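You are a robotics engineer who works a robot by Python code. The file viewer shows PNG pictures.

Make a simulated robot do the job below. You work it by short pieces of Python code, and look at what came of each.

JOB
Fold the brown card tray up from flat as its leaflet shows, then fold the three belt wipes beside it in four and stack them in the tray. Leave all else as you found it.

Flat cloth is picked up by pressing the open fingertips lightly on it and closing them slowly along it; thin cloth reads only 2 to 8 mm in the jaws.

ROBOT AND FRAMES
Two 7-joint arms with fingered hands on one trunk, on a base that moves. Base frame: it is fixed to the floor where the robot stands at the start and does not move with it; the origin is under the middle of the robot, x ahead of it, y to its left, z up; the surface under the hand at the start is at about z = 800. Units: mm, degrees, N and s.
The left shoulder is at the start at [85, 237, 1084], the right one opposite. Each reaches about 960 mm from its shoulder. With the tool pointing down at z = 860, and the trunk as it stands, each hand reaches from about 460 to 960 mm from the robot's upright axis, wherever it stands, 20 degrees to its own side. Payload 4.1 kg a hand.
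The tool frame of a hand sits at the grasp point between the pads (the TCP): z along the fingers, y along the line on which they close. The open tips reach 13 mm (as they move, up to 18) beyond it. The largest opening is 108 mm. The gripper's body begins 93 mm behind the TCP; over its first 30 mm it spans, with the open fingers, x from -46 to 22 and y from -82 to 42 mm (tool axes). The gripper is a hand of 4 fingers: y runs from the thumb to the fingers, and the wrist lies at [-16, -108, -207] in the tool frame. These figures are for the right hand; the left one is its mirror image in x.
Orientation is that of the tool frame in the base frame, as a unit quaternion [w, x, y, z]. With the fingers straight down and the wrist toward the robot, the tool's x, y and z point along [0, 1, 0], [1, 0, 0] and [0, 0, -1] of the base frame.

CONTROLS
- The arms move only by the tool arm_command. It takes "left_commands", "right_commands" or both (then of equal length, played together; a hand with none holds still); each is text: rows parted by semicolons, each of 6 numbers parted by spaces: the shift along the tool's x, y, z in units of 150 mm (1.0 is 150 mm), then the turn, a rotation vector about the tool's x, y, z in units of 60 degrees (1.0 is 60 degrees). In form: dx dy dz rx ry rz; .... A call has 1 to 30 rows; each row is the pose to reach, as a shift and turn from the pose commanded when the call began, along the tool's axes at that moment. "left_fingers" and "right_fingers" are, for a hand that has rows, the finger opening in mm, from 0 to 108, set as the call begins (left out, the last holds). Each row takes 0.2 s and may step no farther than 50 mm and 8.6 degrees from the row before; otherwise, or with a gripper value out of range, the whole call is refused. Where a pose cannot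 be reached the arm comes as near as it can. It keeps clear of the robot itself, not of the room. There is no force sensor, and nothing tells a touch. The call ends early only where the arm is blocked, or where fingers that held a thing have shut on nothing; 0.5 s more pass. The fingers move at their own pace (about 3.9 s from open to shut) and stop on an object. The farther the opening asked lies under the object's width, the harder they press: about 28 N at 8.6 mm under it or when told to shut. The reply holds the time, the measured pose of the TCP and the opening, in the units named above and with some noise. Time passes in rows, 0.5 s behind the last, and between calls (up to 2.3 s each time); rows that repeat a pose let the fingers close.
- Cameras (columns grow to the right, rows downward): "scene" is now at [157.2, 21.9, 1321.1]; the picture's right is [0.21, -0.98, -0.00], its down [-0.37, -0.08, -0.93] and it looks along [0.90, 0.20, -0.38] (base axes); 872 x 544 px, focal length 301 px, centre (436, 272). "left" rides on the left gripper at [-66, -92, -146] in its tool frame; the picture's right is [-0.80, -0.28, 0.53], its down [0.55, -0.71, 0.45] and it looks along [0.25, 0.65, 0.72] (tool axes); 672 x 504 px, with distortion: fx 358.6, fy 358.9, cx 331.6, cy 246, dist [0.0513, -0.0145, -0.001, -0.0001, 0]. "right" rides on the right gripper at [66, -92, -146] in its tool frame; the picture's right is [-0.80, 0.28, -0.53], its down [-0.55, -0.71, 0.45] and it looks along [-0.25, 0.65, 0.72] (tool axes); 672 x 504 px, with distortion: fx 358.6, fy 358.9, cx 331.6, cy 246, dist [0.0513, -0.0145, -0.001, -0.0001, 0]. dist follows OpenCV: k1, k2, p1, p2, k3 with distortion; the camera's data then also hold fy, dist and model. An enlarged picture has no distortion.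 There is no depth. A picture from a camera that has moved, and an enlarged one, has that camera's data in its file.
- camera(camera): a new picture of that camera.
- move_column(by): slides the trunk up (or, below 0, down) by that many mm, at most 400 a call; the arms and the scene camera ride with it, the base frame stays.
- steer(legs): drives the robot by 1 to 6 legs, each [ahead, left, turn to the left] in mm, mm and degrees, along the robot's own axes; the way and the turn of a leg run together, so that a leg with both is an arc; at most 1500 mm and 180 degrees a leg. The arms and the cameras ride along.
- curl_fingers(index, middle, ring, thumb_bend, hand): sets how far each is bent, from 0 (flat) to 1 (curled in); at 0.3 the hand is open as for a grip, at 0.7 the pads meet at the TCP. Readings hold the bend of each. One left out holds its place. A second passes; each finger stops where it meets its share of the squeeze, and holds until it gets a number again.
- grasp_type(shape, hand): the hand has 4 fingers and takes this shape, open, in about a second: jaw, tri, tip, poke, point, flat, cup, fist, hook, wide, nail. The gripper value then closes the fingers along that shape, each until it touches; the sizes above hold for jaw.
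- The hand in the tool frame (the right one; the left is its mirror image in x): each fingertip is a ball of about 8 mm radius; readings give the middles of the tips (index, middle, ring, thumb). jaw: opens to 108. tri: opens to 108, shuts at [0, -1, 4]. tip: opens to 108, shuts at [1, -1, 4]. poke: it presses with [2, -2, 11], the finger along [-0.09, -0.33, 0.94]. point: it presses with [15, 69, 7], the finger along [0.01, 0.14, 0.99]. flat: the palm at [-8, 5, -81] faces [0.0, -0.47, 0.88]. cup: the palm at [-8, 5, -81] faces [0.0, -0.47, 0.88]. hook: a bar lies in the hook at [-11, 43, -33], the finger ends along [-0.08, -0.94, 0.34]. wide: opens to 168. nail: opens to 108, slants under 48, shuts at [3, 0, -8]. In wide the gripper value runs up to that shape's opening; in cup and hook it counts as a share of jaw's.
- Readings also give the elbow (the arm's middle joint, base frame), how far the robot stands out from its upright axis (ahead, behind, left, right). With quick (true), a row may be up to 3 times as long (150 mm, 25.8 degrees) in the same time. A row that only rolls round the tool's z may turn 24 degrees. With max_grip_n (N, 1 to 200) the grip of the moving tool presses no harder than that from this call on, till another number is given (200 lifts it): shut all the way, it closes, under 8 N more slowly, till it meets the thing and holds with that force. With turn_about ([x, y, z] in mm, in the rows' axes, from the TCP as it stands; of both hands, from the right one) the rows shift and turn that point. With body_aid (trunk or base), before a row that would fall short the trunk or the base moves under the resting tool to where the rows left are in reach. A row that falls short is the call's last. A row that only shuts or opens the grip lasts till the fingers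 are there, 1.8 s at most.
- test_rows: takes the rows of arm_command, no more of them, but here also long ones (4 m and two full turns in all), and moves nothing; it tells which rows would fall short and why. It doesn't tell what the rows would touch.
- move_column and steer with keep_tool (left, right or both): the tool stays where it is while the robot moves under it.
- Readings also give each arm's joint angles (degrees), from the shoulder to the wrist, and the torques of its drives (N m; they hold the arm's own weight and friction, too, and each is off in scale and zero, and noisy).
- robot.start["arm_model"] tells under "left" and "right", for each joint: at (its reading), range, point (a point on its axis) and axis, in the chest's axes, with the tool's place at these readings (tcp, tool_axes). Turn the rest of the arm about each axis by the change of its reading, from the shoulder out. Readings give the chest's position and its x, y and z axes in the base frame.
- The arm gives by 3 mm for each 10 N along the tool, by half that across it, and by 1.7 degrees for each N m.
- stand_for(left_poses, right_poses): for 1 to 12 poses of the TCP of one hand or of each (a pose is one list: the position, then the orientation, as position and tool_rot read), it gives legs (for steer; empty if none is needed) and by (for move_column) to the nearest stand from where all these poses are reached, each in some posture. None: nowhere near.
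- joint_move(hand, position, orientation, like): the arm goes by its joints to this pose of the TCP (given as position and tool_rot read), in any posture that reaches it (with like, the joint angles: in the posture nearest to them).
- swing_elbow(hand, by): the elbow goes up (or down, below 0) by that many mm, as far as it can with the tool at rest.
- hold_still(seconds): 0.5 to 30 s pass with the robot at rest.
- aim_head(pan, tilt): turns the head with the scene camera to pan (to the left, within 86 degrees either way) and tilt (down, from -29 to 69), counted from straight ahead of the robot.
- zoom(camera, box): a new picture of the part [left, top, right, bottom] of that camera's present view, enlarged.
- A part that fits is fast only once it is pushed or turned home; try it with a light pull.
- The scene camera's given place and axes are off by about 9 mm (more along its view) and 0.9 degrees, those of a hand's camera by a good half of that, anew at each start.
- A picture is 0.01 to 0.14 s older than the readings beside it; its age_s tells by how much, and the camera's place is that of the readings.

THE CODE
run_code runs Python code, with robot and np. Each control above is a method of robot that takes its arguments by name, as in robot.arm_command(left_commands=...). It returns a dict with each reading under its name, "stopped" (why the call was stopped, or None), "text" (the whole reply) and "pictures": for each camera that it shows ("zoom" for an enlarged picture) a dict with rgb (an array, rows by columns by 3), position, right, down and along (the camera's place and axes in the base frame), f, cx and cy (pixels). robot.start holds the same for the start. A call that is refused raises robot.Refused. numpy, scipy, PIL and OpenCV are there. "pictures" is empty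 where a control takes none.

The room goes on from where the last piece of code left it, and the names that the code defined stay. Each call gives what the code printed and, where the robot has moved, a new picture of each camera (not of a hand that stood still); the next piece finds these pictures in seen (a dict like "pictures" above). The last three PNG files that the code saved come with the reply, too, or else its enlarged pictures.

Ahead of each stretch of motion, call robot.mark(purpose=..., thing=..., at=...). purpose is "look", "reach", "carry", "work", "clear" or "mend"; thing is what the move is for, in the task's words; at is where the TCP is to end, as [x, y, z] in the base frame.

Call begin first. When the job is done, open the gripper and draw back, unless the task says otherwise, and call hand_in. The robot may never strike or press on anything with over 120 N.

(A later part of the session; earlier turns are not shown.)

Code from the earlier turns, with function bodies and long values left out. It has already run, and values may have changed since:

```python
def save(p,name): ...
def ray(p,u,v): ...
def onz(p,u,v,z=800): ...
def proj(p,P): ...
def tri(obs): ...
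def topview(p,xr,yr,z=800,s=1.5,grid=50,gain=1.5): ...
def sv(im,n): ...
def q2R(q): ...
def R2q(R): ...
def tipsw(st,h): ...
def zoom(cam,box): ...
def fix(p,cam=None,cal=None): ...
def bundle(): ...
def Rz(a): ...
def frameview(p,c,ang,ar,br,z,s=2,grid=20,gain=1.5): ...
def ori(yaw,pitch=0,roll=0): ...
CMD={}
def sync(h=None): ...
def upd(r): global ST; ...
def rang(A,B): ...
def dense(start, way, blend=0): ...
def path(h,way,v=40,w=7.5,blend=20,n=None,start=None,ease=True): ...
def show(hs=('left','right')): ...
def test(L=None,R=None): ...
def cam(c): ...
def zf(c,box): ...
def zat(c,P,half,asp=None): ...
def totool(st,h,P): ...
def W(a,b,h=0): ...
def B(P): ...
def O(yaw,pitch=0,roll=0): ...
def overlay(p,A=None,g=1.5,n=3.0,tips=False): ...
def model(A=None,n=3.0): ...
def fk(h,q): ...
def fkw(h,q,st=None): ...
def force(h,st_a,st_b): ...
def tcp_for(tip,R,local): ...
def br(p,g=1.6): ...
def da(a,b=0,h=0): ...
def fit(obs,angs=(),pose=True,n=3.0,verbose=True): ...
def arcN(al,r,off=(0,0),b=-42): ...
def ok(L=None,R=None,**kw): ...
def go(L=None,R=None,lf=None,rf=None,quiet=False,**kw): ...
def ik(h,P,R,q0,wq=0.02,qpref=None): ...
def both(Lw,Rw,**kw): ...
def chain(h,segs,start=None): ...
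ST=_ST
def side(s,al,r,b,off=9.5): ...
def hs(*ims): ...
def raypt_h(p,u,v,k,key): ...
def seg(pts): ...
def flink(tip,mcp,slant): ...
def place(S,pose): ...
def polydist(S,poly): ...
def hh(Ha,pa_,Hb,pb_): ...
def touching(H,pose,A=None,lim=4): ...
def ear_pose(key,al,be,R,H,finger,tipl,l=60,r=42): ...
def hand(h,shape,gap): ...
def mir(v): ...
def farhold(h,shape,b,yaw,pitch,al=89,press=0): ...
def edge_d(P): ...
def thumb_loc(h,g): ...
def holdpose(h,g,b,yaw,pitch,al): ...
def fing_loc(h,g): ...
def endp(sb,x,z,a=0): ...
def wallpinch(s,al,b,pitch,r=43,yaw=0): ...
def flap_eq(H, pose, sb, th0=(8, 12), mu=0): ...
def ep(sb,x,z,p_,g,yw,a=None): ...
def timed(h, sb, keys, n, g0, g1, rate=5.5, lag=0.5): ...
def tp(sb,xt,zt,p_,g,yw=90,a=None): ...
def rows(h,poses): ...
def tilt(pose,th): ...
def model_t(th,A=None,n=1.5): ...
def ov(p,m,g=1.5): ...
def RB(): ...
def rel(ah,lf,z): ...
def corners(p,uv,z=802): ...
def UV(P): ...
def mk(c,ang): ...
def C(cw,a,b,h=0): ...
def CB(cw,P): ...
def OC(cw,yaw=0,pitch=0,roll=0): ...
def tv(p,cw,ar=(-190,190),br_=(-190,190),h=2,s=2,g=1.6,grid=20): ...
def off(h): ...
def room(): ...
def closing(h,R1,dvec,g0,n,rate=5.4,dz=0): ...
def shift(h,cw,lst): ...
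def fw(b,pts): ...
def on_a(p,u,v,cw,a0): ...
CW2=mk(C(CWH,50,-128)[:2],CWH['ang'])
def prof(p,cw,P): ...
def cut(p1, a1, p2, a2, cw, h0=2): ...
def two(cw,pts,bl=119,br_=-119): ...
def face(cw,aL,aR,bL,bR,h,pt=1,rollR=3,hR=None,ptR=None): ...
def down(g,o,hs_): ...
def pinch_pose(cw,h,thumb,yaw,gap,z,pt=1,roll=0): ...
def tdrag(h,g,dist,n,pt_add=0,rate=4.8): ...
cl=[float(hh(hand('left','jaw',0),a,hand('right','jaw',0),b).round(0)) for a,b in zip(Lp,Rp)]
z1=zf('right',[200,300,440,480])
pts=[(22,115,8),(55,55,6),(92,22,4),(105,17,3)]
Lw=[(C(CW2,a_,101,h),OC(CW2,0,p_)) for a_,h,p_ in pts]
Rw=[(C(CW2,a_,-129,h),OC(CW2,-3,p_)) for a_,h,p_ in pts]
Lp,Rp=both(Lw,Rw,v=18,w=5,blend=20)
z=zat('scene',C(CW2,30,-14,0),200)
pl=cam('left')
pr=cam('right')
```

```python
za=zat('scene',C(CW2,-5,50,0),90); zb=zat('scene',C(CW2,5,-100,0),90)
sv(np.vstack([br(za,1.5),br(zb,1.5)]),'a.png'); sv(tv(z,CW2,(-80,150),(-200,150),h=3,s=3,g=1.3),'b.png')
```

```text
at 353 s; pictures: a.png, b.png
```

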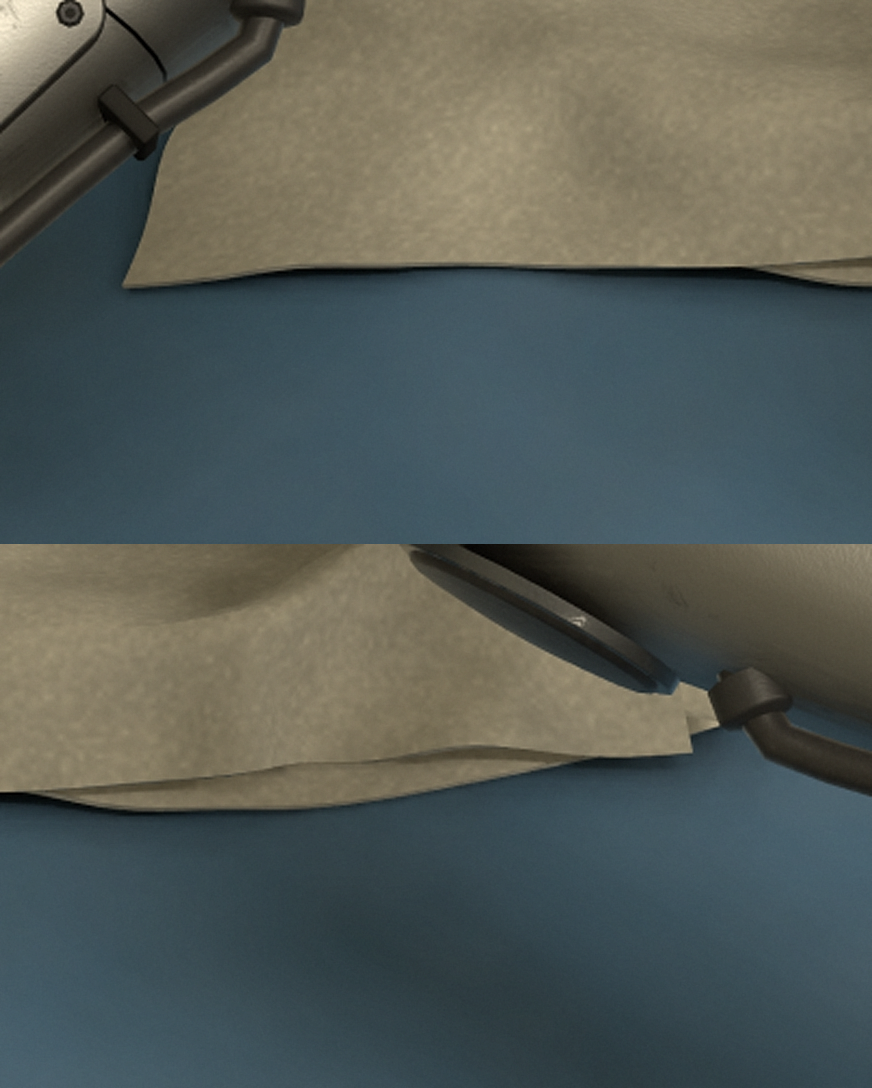

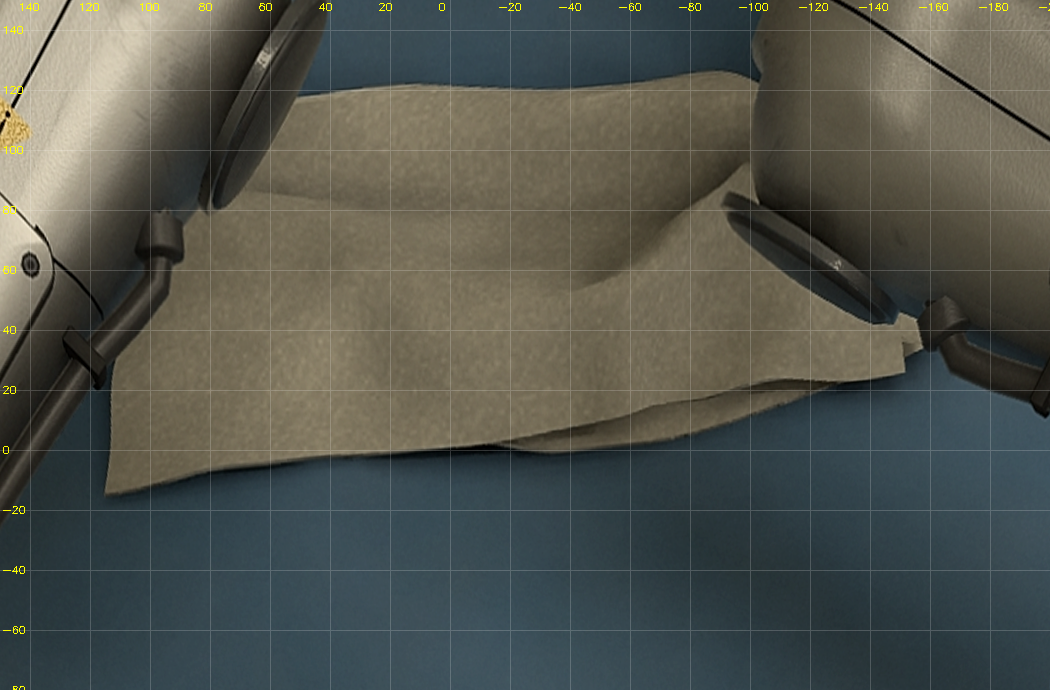

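```python
robot.mark(purpose='mend',thing='white belt wipe',at=(CMD['right'][0]+[0,0,26]).round().tolist())
go(R=shift('right',CW2,[(0,0,0),(1,0,0),(2,0,1),(3,0,2),(4,0,5),(4,0,10),(4,0,16),(4,0,21),(4,0,25),(4,0,26)]),rf=56)
sr=ST; oR=off('right')
pr=cam('right'); z1=zat('right',C(CW2,85,-130,10),80); z3=zat('left',C(CW2,85,-100,10),110)
sv(hs(br(z1,1.3),br(z3,1.3)),'a.png'); sv(tv(pr,CW2,(-20,160),(-190,-10),h=8,s=4,g=1.3),'b.png')
```

```text
TEXT: ["right joints allow a turn about the tool's z of: [60.0, -100.0]"]
right pos [642.4 193.2 842.6] err [ 0.4 -1.1 -0.4] aerr 0.3 gap 55.9 q [52.0, 27.8, -57.0, 83.3, 21.9, -71.5, 65.8] elb [313.0, -105.0, 1020.0]
   tips [[8.7, 35.1, 3.9], [-10.0, 35.4, 4.3], [-26.9, 36.9, -0.3], [-3.1, -36.3, 2.9]] tq [22.79, 5.88, 9.86, 3.72, -2.4, 0.22, 0.26]
at 357 s; pictures: scene, right, a.png, b.png
```

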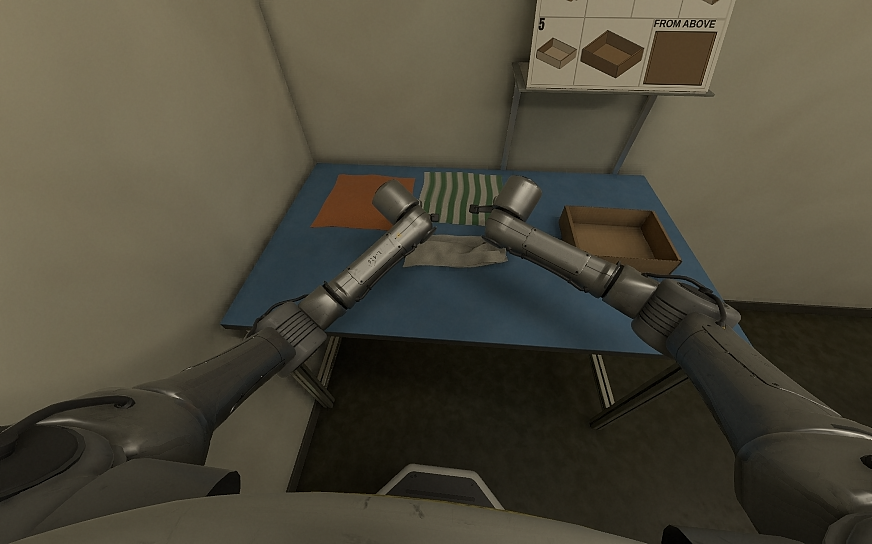

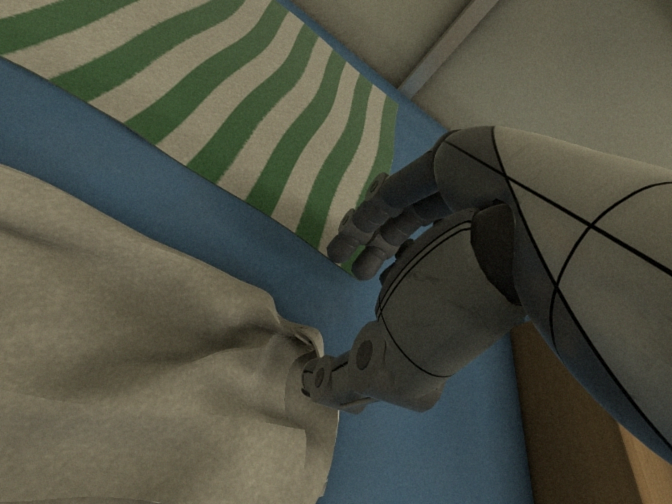

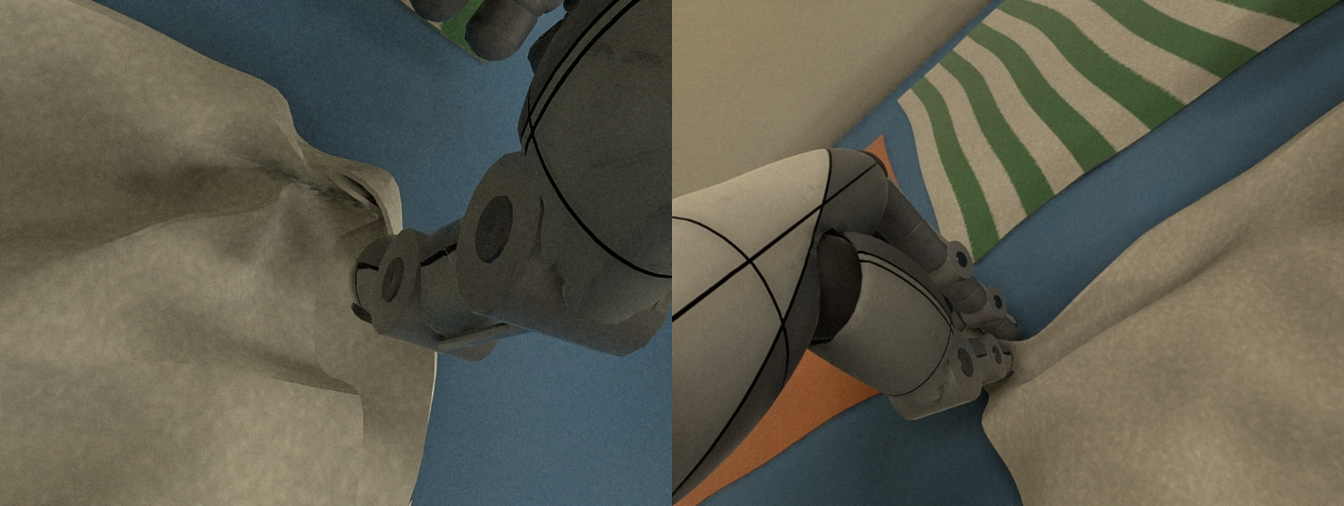

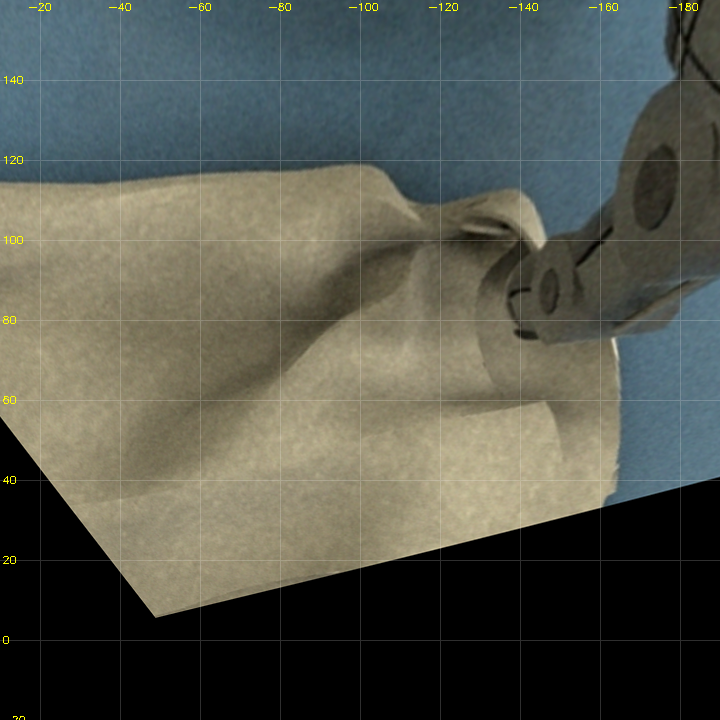

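```python
z1=zat('right',C(CW2,98,-128,12),35); z2=zat('right',C(CW2,55,-140,5),50); z=zat('scene',C(CW2,50,-120,0),90)
sv(np.vstack([hs(br(z1,2.0),br(z2,1.7)),hs(br(z,1.5),np.zeros((544,472,3),np.uint8))]),'a.png')
```

```text
at 357 s; pictures: a.png
```

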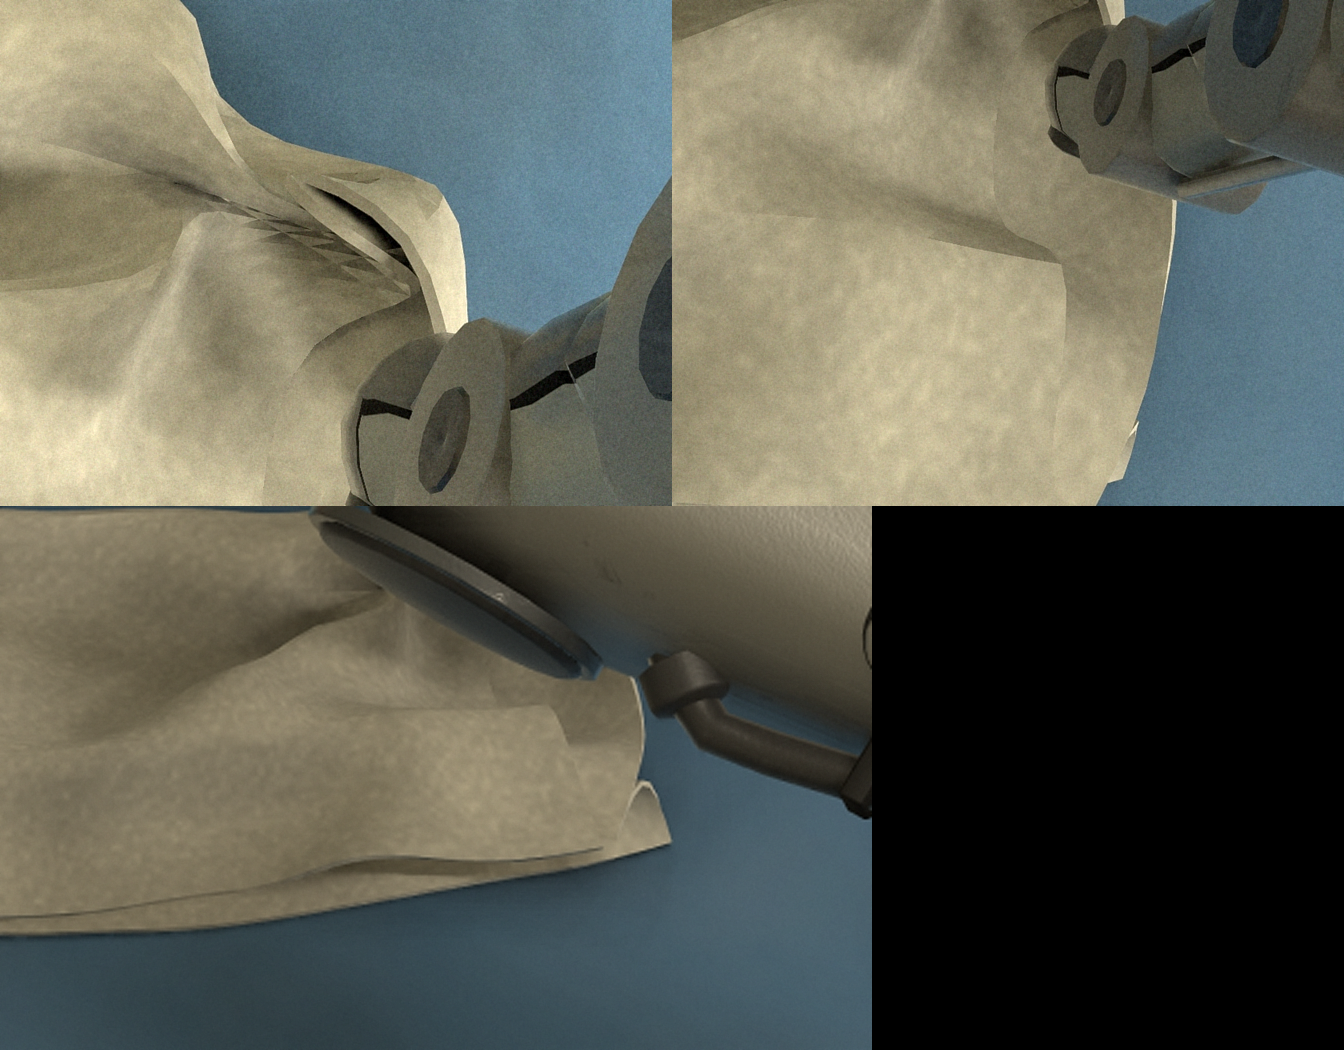

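```python
gR=(C(CW2,101,-89,13),OC(CW2,6,0.5,4))
pL=(CMD['left'][0]+[0,0,1],OC(CW2,-4,3,-4))
Lp,Rp=both([pL],[(C(CW2,102,-96,44),gR[1]),(C(CW2,101,-89,34),gR[1]),(C(CW2,101,-89,20),gR[1])],v=11,w=4,blend=8)
cl=[float(hh(hand('left','jaw',0),a,hand('right','jaw',40),b).round(0)) for a,b in zip(Lp+[Lp[-1]],Rp+[gR])]; print(cl)
```

```text
[41.0, 43.0, 45.0, 46.0, 42.0, 42.0, 43.0, 43.0]
at 357 s; pictures: none, as the robot has not moved
```

```python
Rp=path('right',[(C(CW2,102,-96,44),gR[1]),(C(CW2,101,-89,34),gR[1]),(gR[0]-oR,gR[1])],v=12,w=4,blend=8)
cl=min(hh(hand('left','jaw',0),CMD['left'],hand('right','jaw',40),b) for b in Rp); print(cl); assert cl>15
robot.mark(purpose='mend',thing='white belt wipe',at=gR[0].round().tolist())
go(R=Rp,rf=42,quiet=True); print(force('right',sr,ST),CB(CW2,tipsw(ST,'right')).round(1))
z0=zat('right',C(CW2,100,-90,10),60)
go(R=tdrag('right',42,2,10),rf=0)
z1=zat('right',C(CW2,100,-90,10),60); z3=zat('left',C(CW2,95,-80,10),70)
sv(hs(br(z0,1.4),br(z1,1.4),br(z3,1.4)),'a.png')
```

```text
22.95326678186163
TEXT: ["right joints allow a turn about the tool's z of: [40.0, -80.0]"]
[-0.1 -2.3  4.2] [[ 128.3  -77.1   11.1]
 [ 131.5  -95.8    8.7]
 [ 133.2 -112.9   12.8]
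 [  72.3  -94.    11.2]]
TEXT: ["right joints allow a turn about the tool's z of: [40.0, -80.0]"]
right pos [630.2 233.6 815.1] err [ 0.8 -0.6  1.7] aerr 0.1 gap 0.0 q [52.2, 25.5, -58.1, 79.4, 28.2, -63.1, 58.8] elb [313.0, -90.0, 1014.9]
   tips [[10.1, 3.1, 4.7], [-13.6, 4.7, 4.7], [-27.1, -2.0, 0.2], [1.4, -9.4, 3.9]] tq [19.68, 5.85, 8.63, 2.49, -1.58, -0.06, 0.11]
at 363 s; pictures: scene, right
```

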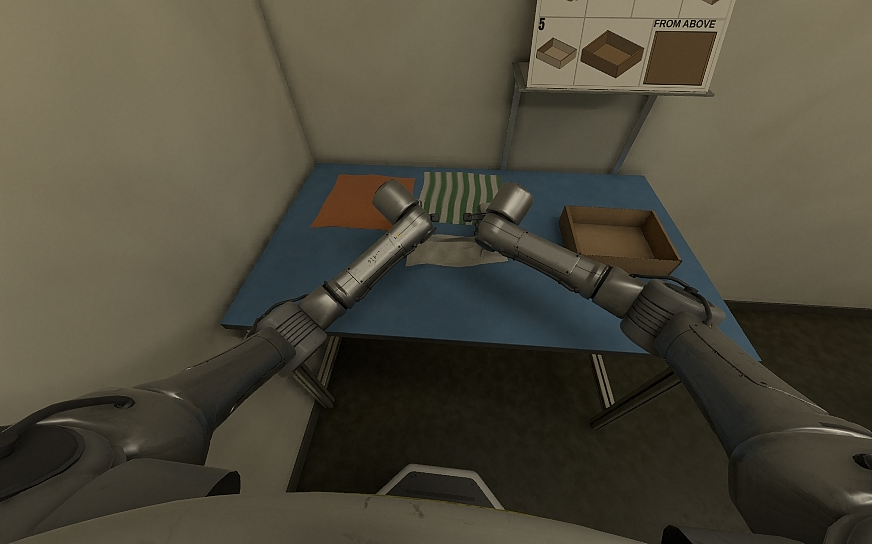

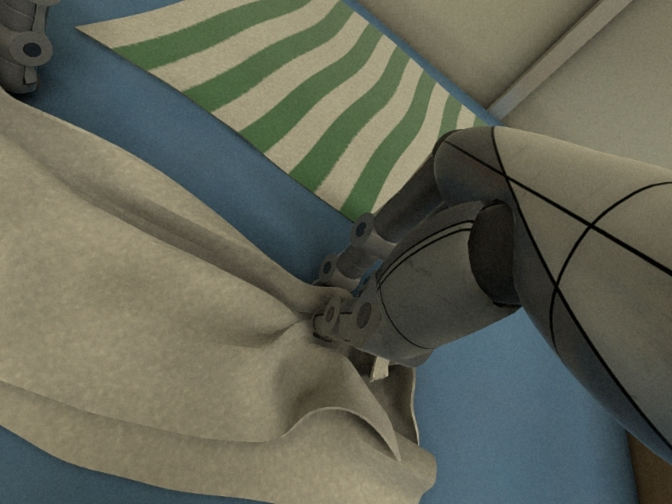

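```python
Lw=[(C(CW2,60,100,90),OC(CW2,0,5,-1)),(C(CW2,-20,92,178),OC(CW2,0,10,-2)),(C(CW2,-70,88,182),OC(CW2,0,13,-2))]
Rw=[(C(CW2,60,-92,88),OC(CW2,4,4,4)),(C(CW2,-20,-101,178),OC(CW2,2,10,4)),(C(CW2,-70,-105,182),OC(CW2,2,13,4))]
Lp,Rp=both(Lw,Rw,v=28,w=5,blend=30)
cl=[float(hh(hand('left','jaw',0),a,hand('right','jaw',0),b).round(0)) for a,b in zip(Lp,Rp)]; print(cl); assert min(cl)>15
robot.mark(purpose='mend',thing='white belt wipe',at=Rw[-1][0].round().tolist())
go(L=Lp,R=Rp); room()
z=zat('scene',C(CW2,-80,-30,110),200); sv(br(z,1.3),'a.png')
```

```text
[23.0, 24.0, 25.0, 25.0, 26.0, 26.0, 26.0, 26.0, 26.0, 26.0, 26.0]
TEXT: ["left joints allow a turn about the tool's z of: [270.0, -30.0]", "right joints allow a turn about the tool's z of: [20.0, -270.0]"]
left pos [431.4 379.2 981.8] err [ 0.4 -1.1 -0.2] aerr 0.3 gap 0.0 q [30.6, 16.7, -32.6, 129.3, -1.3, -105.3, 44.5] elb [114.0, 529.0, 904.0]
   tips [[-9.1, 0.6, 3.5], [10.4, -2.6, 2.8], [27.8, -0.1, 0.9], [-0.9, -11.2, 1.4]] tq [15.21, 3.08, 5.48, 6.06, -1.31, 0.42, -0.12]
right pos [462.2 187.9 981.8] err [ 0.7 -1.8 -0.2] aerr 0.3 gap 0.0 q [45.8, 37.6, -54.6, 131.4, 14.3, -96.9, 75.9] elb [288.0, -179.0, 1015.0]
   tips [[10.1, 3.6, 5.2], [-14.1, 3.7, 4.7], [-27.7, -2.3, -1.6], [1.1, -8.1, 2.9]] tq [17.08, 6.09, 9.54, 2.48, -2.69, -0.23, 0.06]
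elbows [[-145.0, 980.0], [-97.0, 253.0]] 904.0 1015.0 stands out [630.0, 290.0, 390.0, 490.0]
at 366 s; pictures: scene, right, left, a.png
```

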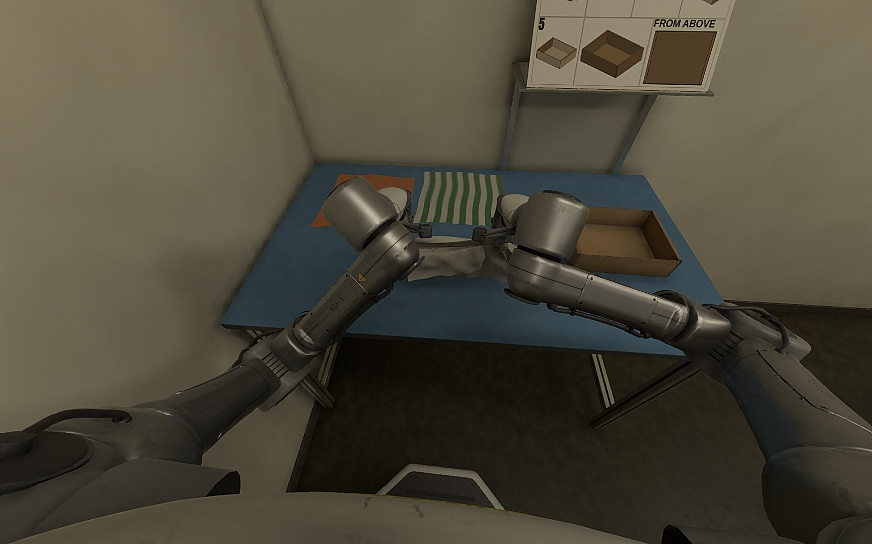

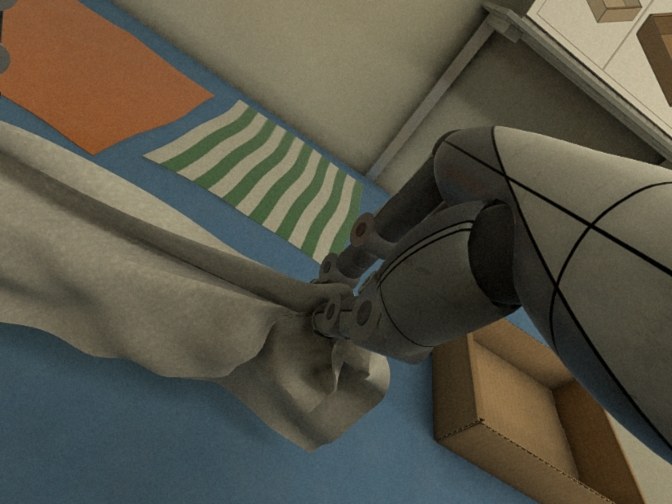

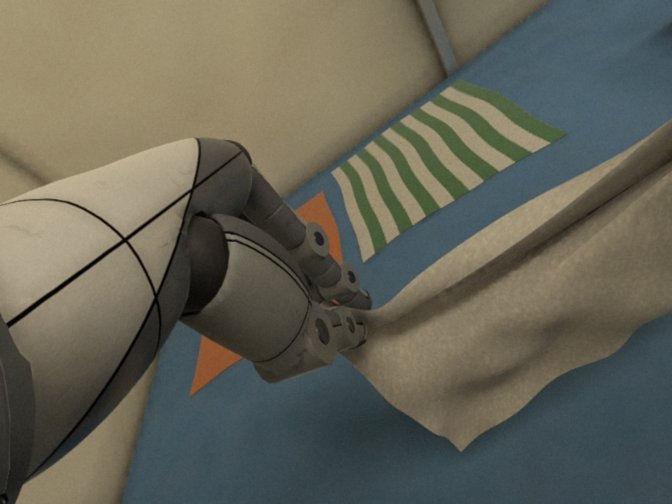

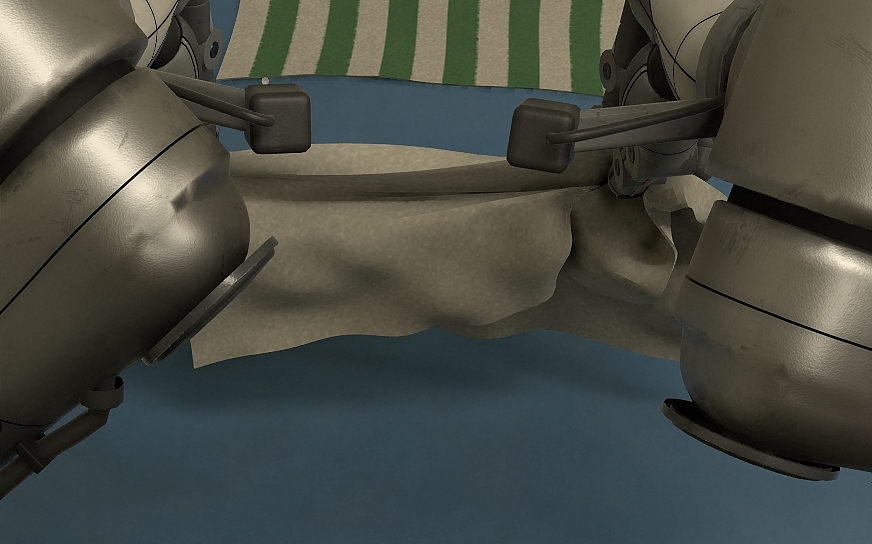

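```python
z1=zf('right',[220,260,420,460]); z2=zat('scene',C(CW2,-80,-120,150),70); z3=zf('left',[440,80,672,380])
sv(hs(br(z1,1.7),br(z2,1.6)),'a.png'); sv(br(z3,1.5),'b.png')
```

```text
at 367 s; pictures: a.png, b.png
```

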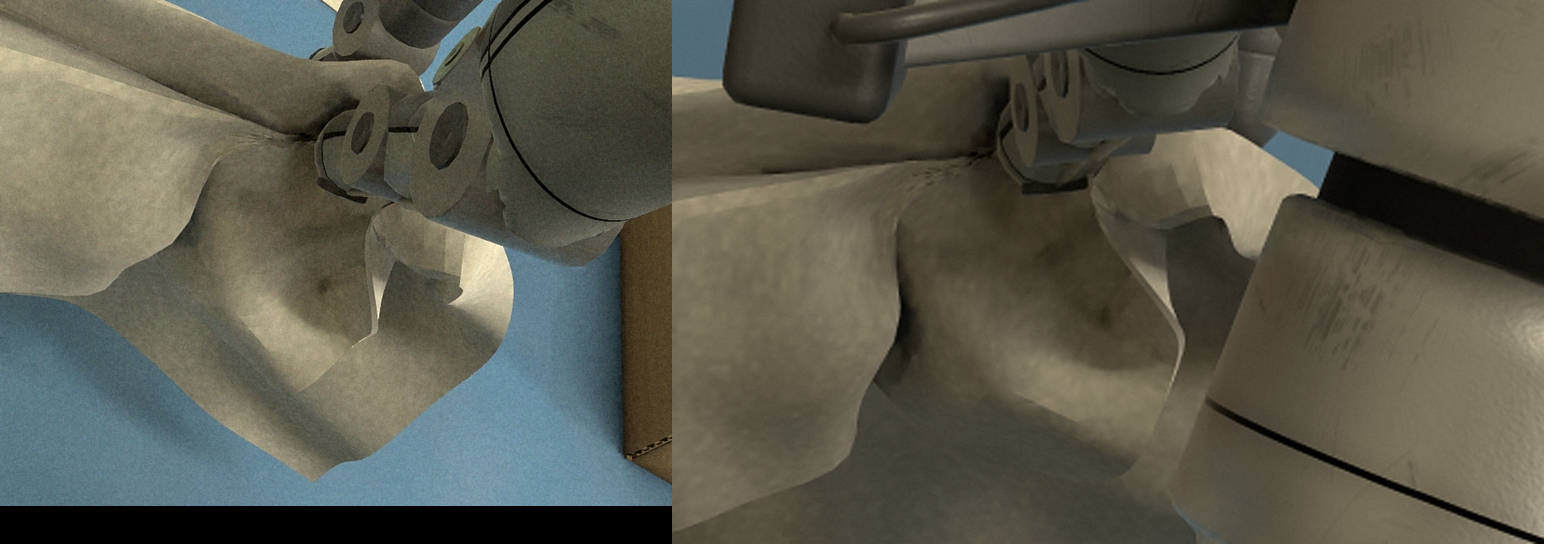

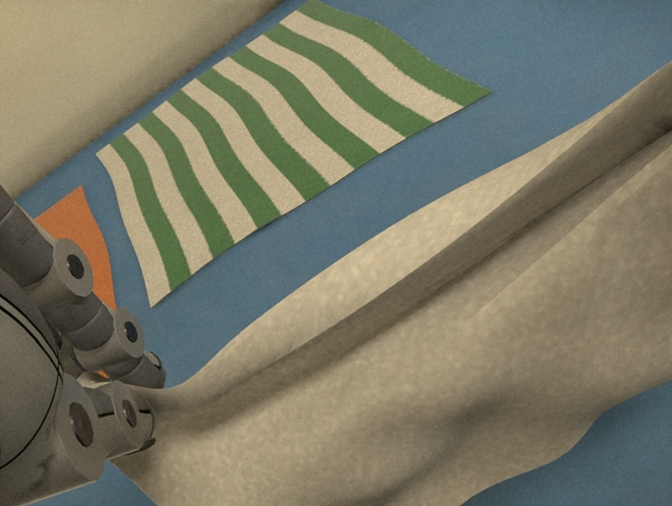

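```python
pts=[(-62,156,11),(20,92,7),(92,24,3),(112,17,2)]
Lw=[(C(CW2,a_,88,h),OC(CW2,0,p_,-2)) for a_,h,p_ in pts]; Rw=[(C(CW2,a_,-105,h),OC(CW2,2,p_,4)) for a_,h,p_ in pts]
Lp,Rp=both(Lw,Rw,v=20,w=5,blend=18)
robot.mark(purpose='work',thing='white belt wipe',at=Rw[-1][0].round().tolist())
go(L=Lp,R=Rp)
z=zat('scene',C(CW2,40,-24,0),190); pl=cam('left'); pr=cam('right'); sv(br(z,1.4),'a.png')
sv(tv(z,CW2,(-80,150),(-200,150),h=3,s=3,g=1.3),'b.png')
```

```text
TEXT: ["left joints allow a turn about the tool's z of: [90.0, -40.0]", "right joints allow a turn about the tool's z of: [40.0, -90.0]"]
left pos [610.  408.  817.7] err [-0.7 -1.1  0.7] aerr 0.2 gap 0.0 q [40.8, 13.8, -30.9, 77.7, 10.2, -72.2, 40.8] elb [173.0, 506.0, 945.0]
   tips [[-10.1, 0.9, 4.2], [10.4, -2.6, 2.8], [27.8, -0.1, 0.9], [-0.9, -11.2, 1.4]] tq [20.24, 4.25, 5.81, 6.88, -1.73, 0.5, -0.01]
right pos [641.1 217.8 817.6] err [-0.1 -0.7  0.6] aerr 0.1 gap 0.0 q [51.7, 26.3, -57.9, 79.2, 25.6, -63.3, 62.3] elb [311.0, -96.0, 1014.0]
   tips [[10.1, 3.6, 5.2], [-14.6, 1.2, 3.7], [-27.7, -2.3, -1.6], [1.2, -7.2, 3.1]] tq [21.08, 6.15, 9.2, 2.73, -2.64, 0.06, 0.18]
at 371 s; pictures: scene, right, left, a.png, b.png
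```

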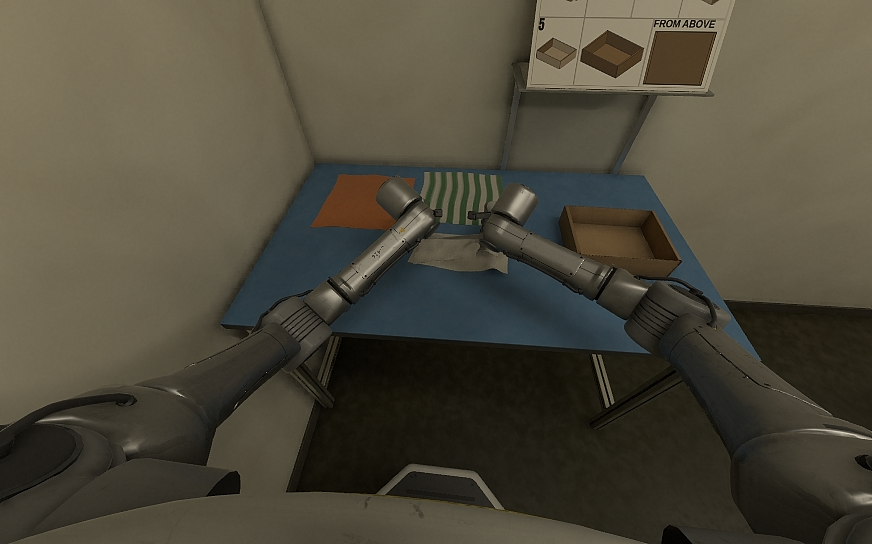

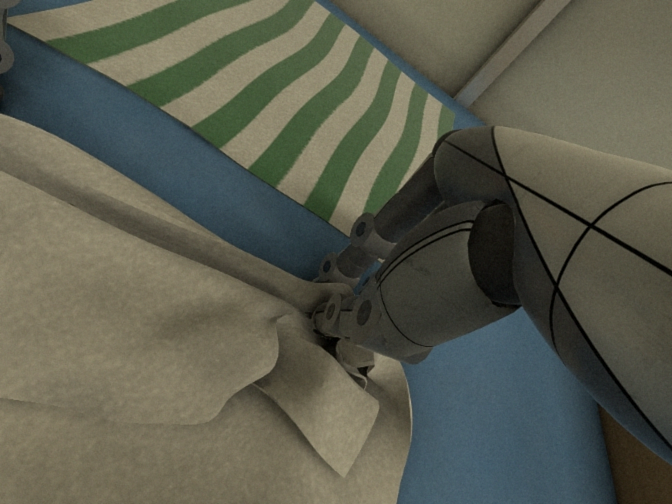

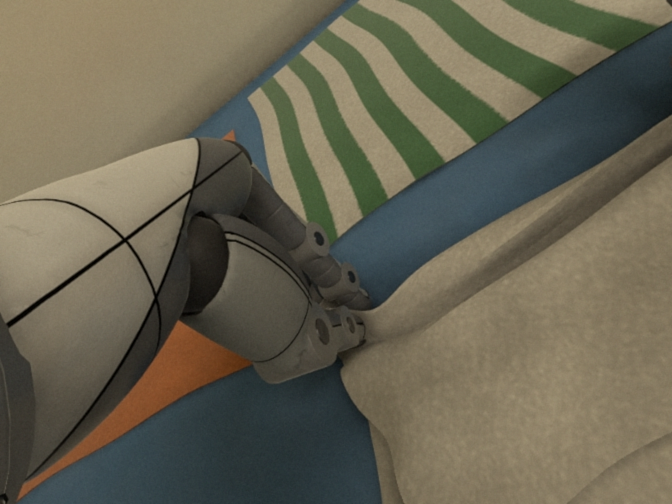

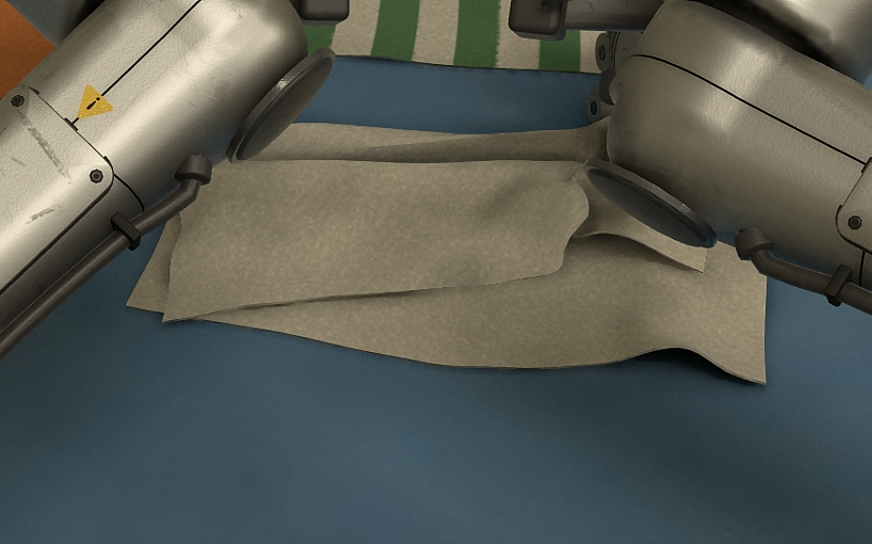

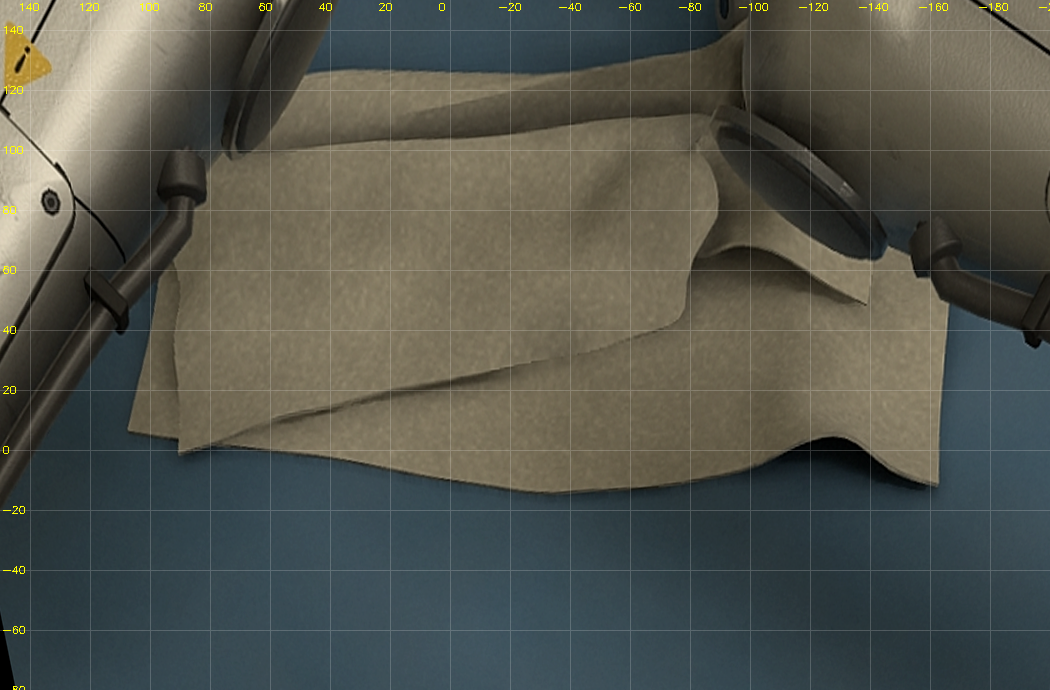

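```python
rel_=[(1,0,0),(4,0,0),(8,0,0),(12,0,1),(16,0,3),(18,0,8),(16,0,17),(10,0,27),(0,0,36),(-12,0,42),(-20,0,44)]
Lp=shift('left',CW2,[(a_,b_+max(0,h-17)*0.5,h) for a_,b_,h in rel_]); Rp=shift('right',CW2,[(a_,b_-max(0,h-17)*0.7,h) for a_,b_,h in rel_])
robot.mark(purpose='clear',thing='white belt wipe',at=Rp[-1][0].round().tolist())
go(L=Lp,R=Rp,lf=60,rf=60)
z=zat('scene',C(CW2,50,-24,0),190); pl=cam('left'); pr=cam('right'); sv(br(z,1.4),'a.png')
sv(hs(tv(pl,CW2,(-40,170),(-190,140),h=5,s=2.2,g=1.3),tv(pr,CW2,(-40,170),(-190,140),h=5,s=2.2,g=1.3)),'b.png')
z1=zat('right',C(CW2,85,-120,8),75); sv(br(z1,1.6),'c.png')
```

```text
TEXT: ["left joints allow a turn about the tool's z of: [110.0, -60.0]", "right joints allow a turn about the tool's z of: [70.0, -110.0]"]
left pos [588.9 418.6 861.3] err [ 0.1 -0.7  0.3] aerr 0.2 gap 60.5 q [39.9, 16.7, -29.5, 87.7, 11.8, -79.9, 40.7] elb [166.0, 526.0, 946.0]
   tips [[-8.6, 38.1, 5.4], [9.8, 38.0, 3.6], [27.7, 37.6, -0.3], [4.1, -38.0, 2.7]] tq [21.64, 3.49, 5.68, 7.33, -1.17, 0.66, 0.02]
right pos [625.2 194.9 860.1] err [ 0.8 -1.8 -0.9] aerr 0.3 gap 59.8 q [51.4, 31.9, -55.9, 89.8, 27.6, -69.2, 63.2] elb [312.0, -132.0, 1028.0]
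   tips [[8.8, 37.3, 3.5], [-9.6, 37.9, 3.6], [-27.6, 38.5, 1.2], [-3.3, -38.5, 3.1]] tq [22.46, 5.55, 10.04, 2.9, -2.27, 0.28, 0.22]
at 373 s; pictures: scene, right, left, a.png, b.png, c.png
```

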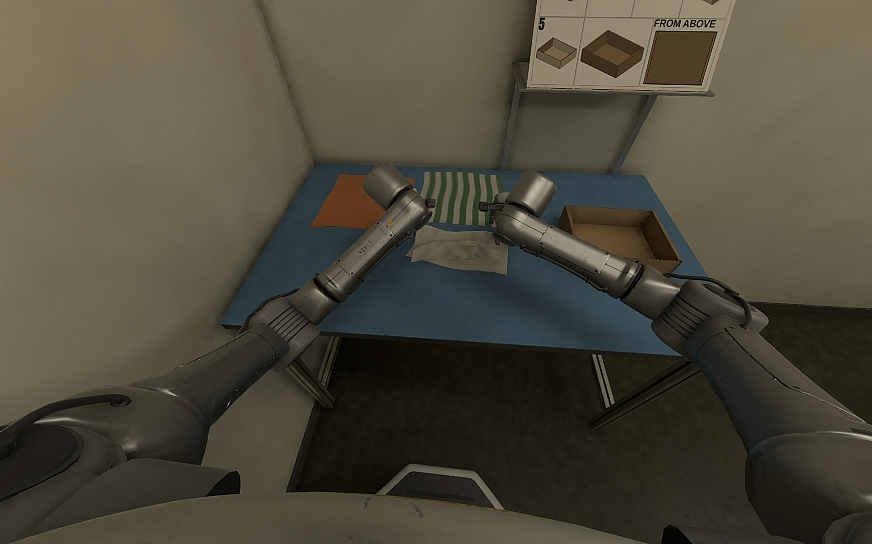

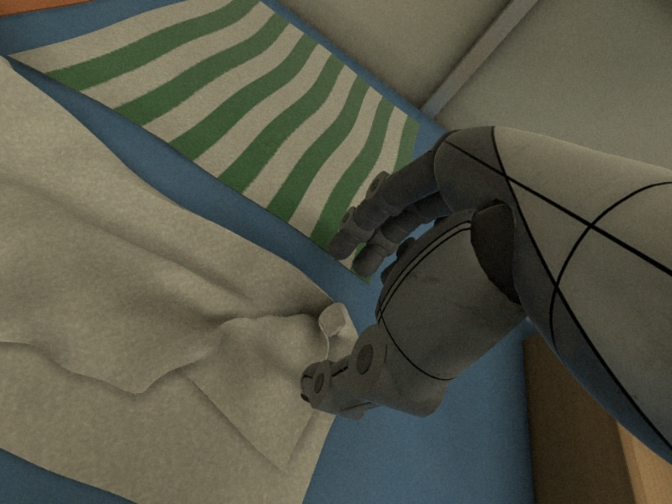

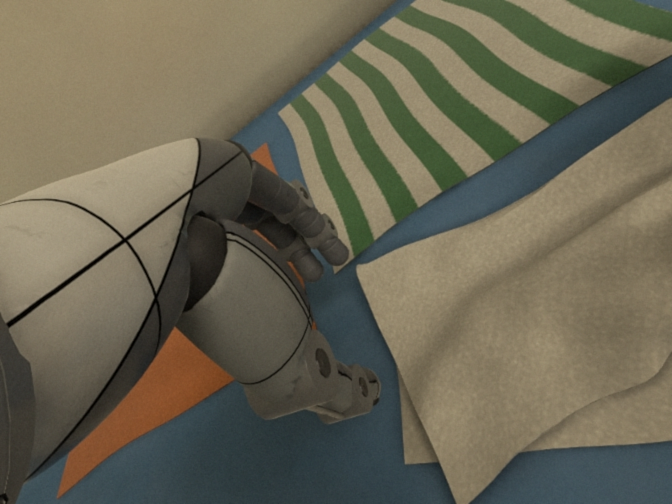

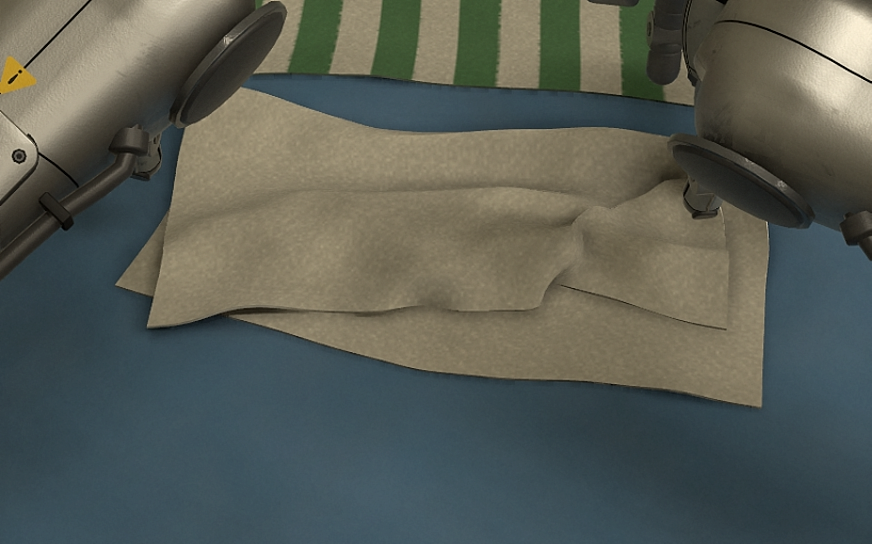

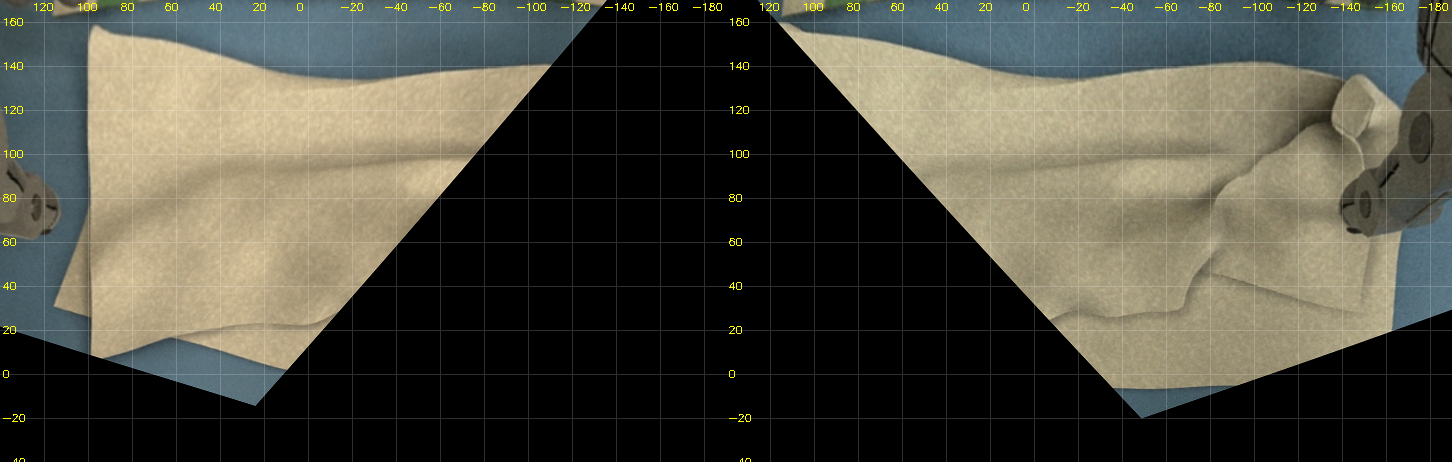

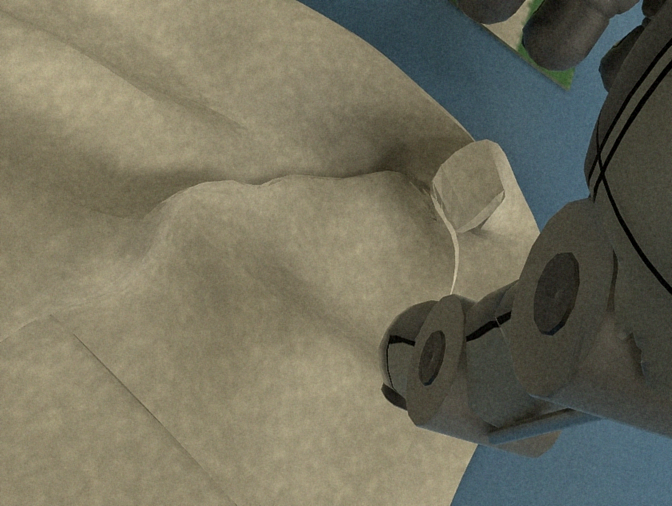

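```python
sv(tv(z,CW2,(-50,180),(-200,150),h=3,s=3,g=1.4),'a.png')
for nm,o in [('BL',[(z,116,286),(pl,405,463)]),('TR',[(z,727,329),(pr,287,470)]),('creaseL',[(pl,357,264),(pr,2,57)])]:
    X,e=tri(o); print(nm,CB(CW2,X).round(0),e)
for nm,(u,v) in dict(BL=(116,286),TL=(147,328),TR=(727,329),BR=(762,407)).items(): print(nm,CB(CW2,onz(z,u,v,802)).round(0))
z2=zat('left',C(CW2,80,90,5),90); sv(br(z2,1.5),'b.png')
```

```text
BL [[ 33. 117.  -1.]] [0.7, 0.7]
TR [[  30. -149.    2.]] [1.0, 1.0]
creaseL [[137.  90.  32.]] [0.4, 0.4]
BL [[ 30. 115.   2.]]
TL [[ 7. 98.  2.]]
TR [[  29. -148.    2.]]
BR [[ -13. -161.    2.]]
at 373 s; pictures: a.png, b.png
```

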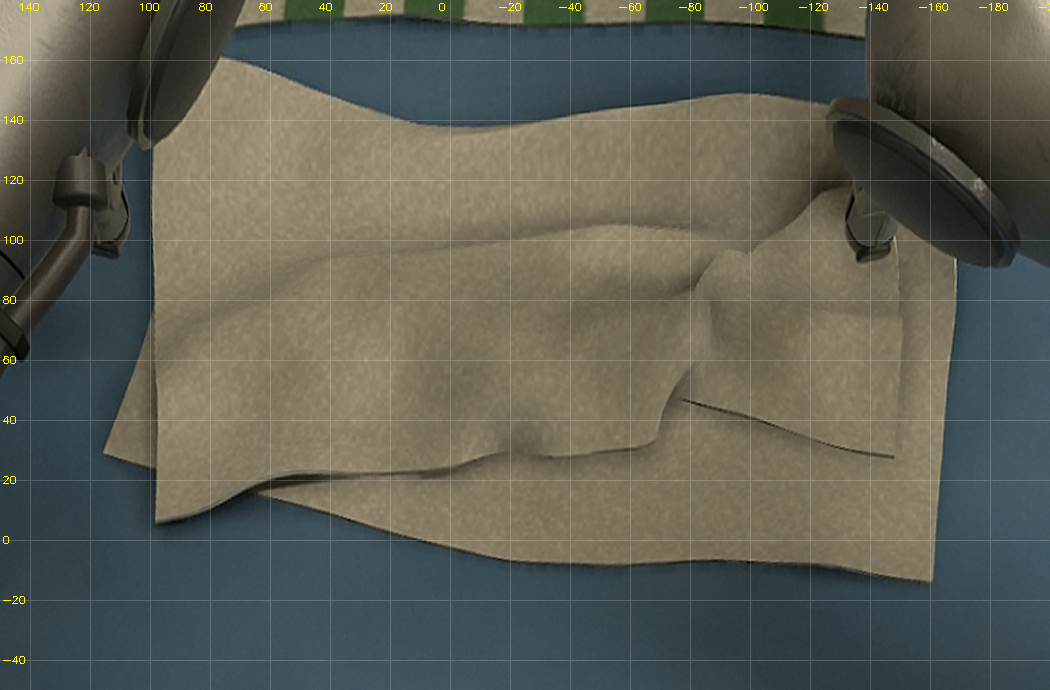

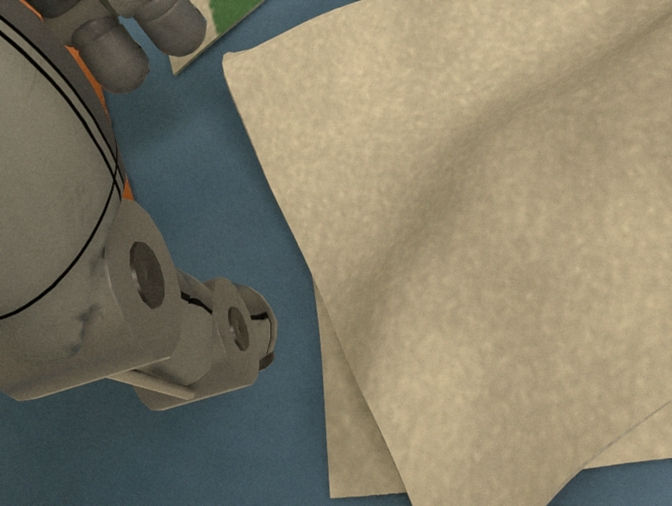

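```python
def tip_pose(cw,h,ab_h,yaw,gap,pt,roll=0,which='thumb'):
    R=OC(cw,yaw,pt,roll)
    loc=np.array(thumb_loc(h,gap)) if which=='thumb' else np.array([0,gap/2+7.7,4.])
    return (C(cw,*ab_h)-R@loc,R)
oL=off('left'); oR=off('right')
gL0=tip_pose(CW2,'left',(36,80,9.3),0,60,1); gR0=tip_pose(CW2,'right',(46,-132,8.8),0,60,15)
def lift(g,dz,d=(0,0,0)): return (g[0]+np.array([0,0,dz])+Rz(CW2['ang'])@np.array(d,float),g[1])
Lp,Rp=both([lift(gL0,36),lift(gL0,12)],[lift(gR0,30),lift(gR0,12)],v=14,w=5,blend=10)
print(min(hh(hand('left','jaw',60),a,hand('right','jaw',60),b) for a,b in zip(Lp,Rp)))
robot.mark(purpose='mend',thing='white belt wipe',at=gR0[0].round().tolist())
sl=sr=ST
go(L=Lp+[lift(gL0,5),lift(gL0,1.5),gL0],R=Rp+[lift(gR0,5),lift(gR0,1.5),gR0],quiet=True)
for h in ('left','right'): print(force(h,sl,ST),off(h).round(1),CB(CW2,tipsw(ST,h)).round(1).tolist())
z=zat('scene',C(CW2,50,-24,0),190); sv(br(z,1.4),'a.png')
```

```text
24.30195125366295
TEXT: ["left joints allow a turn about the tool's z of: [110.0, -30.0]", "right joints allow a turn about the tool's z of: [50.0, -60.0]"]
[0.3 1.4 3.9] [ 0.1 -0.5  1.6] [[111.9, 67.3, 9.3], [111.8, 85.7, 11.1], [111.3, 103.6, 15.0], [35.8, 79.9, 10.8]]
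[4.3 0.8 3.6] [ 0.2 -1.   2.5] [[118.7, -120.3, 29.6], [119.4, -138.7, 29.7], [119.5, -156.7, 32.1], [45.3, -132.8, 10.7]]
at 375 s; pictures: scene, right, left, a.png
```

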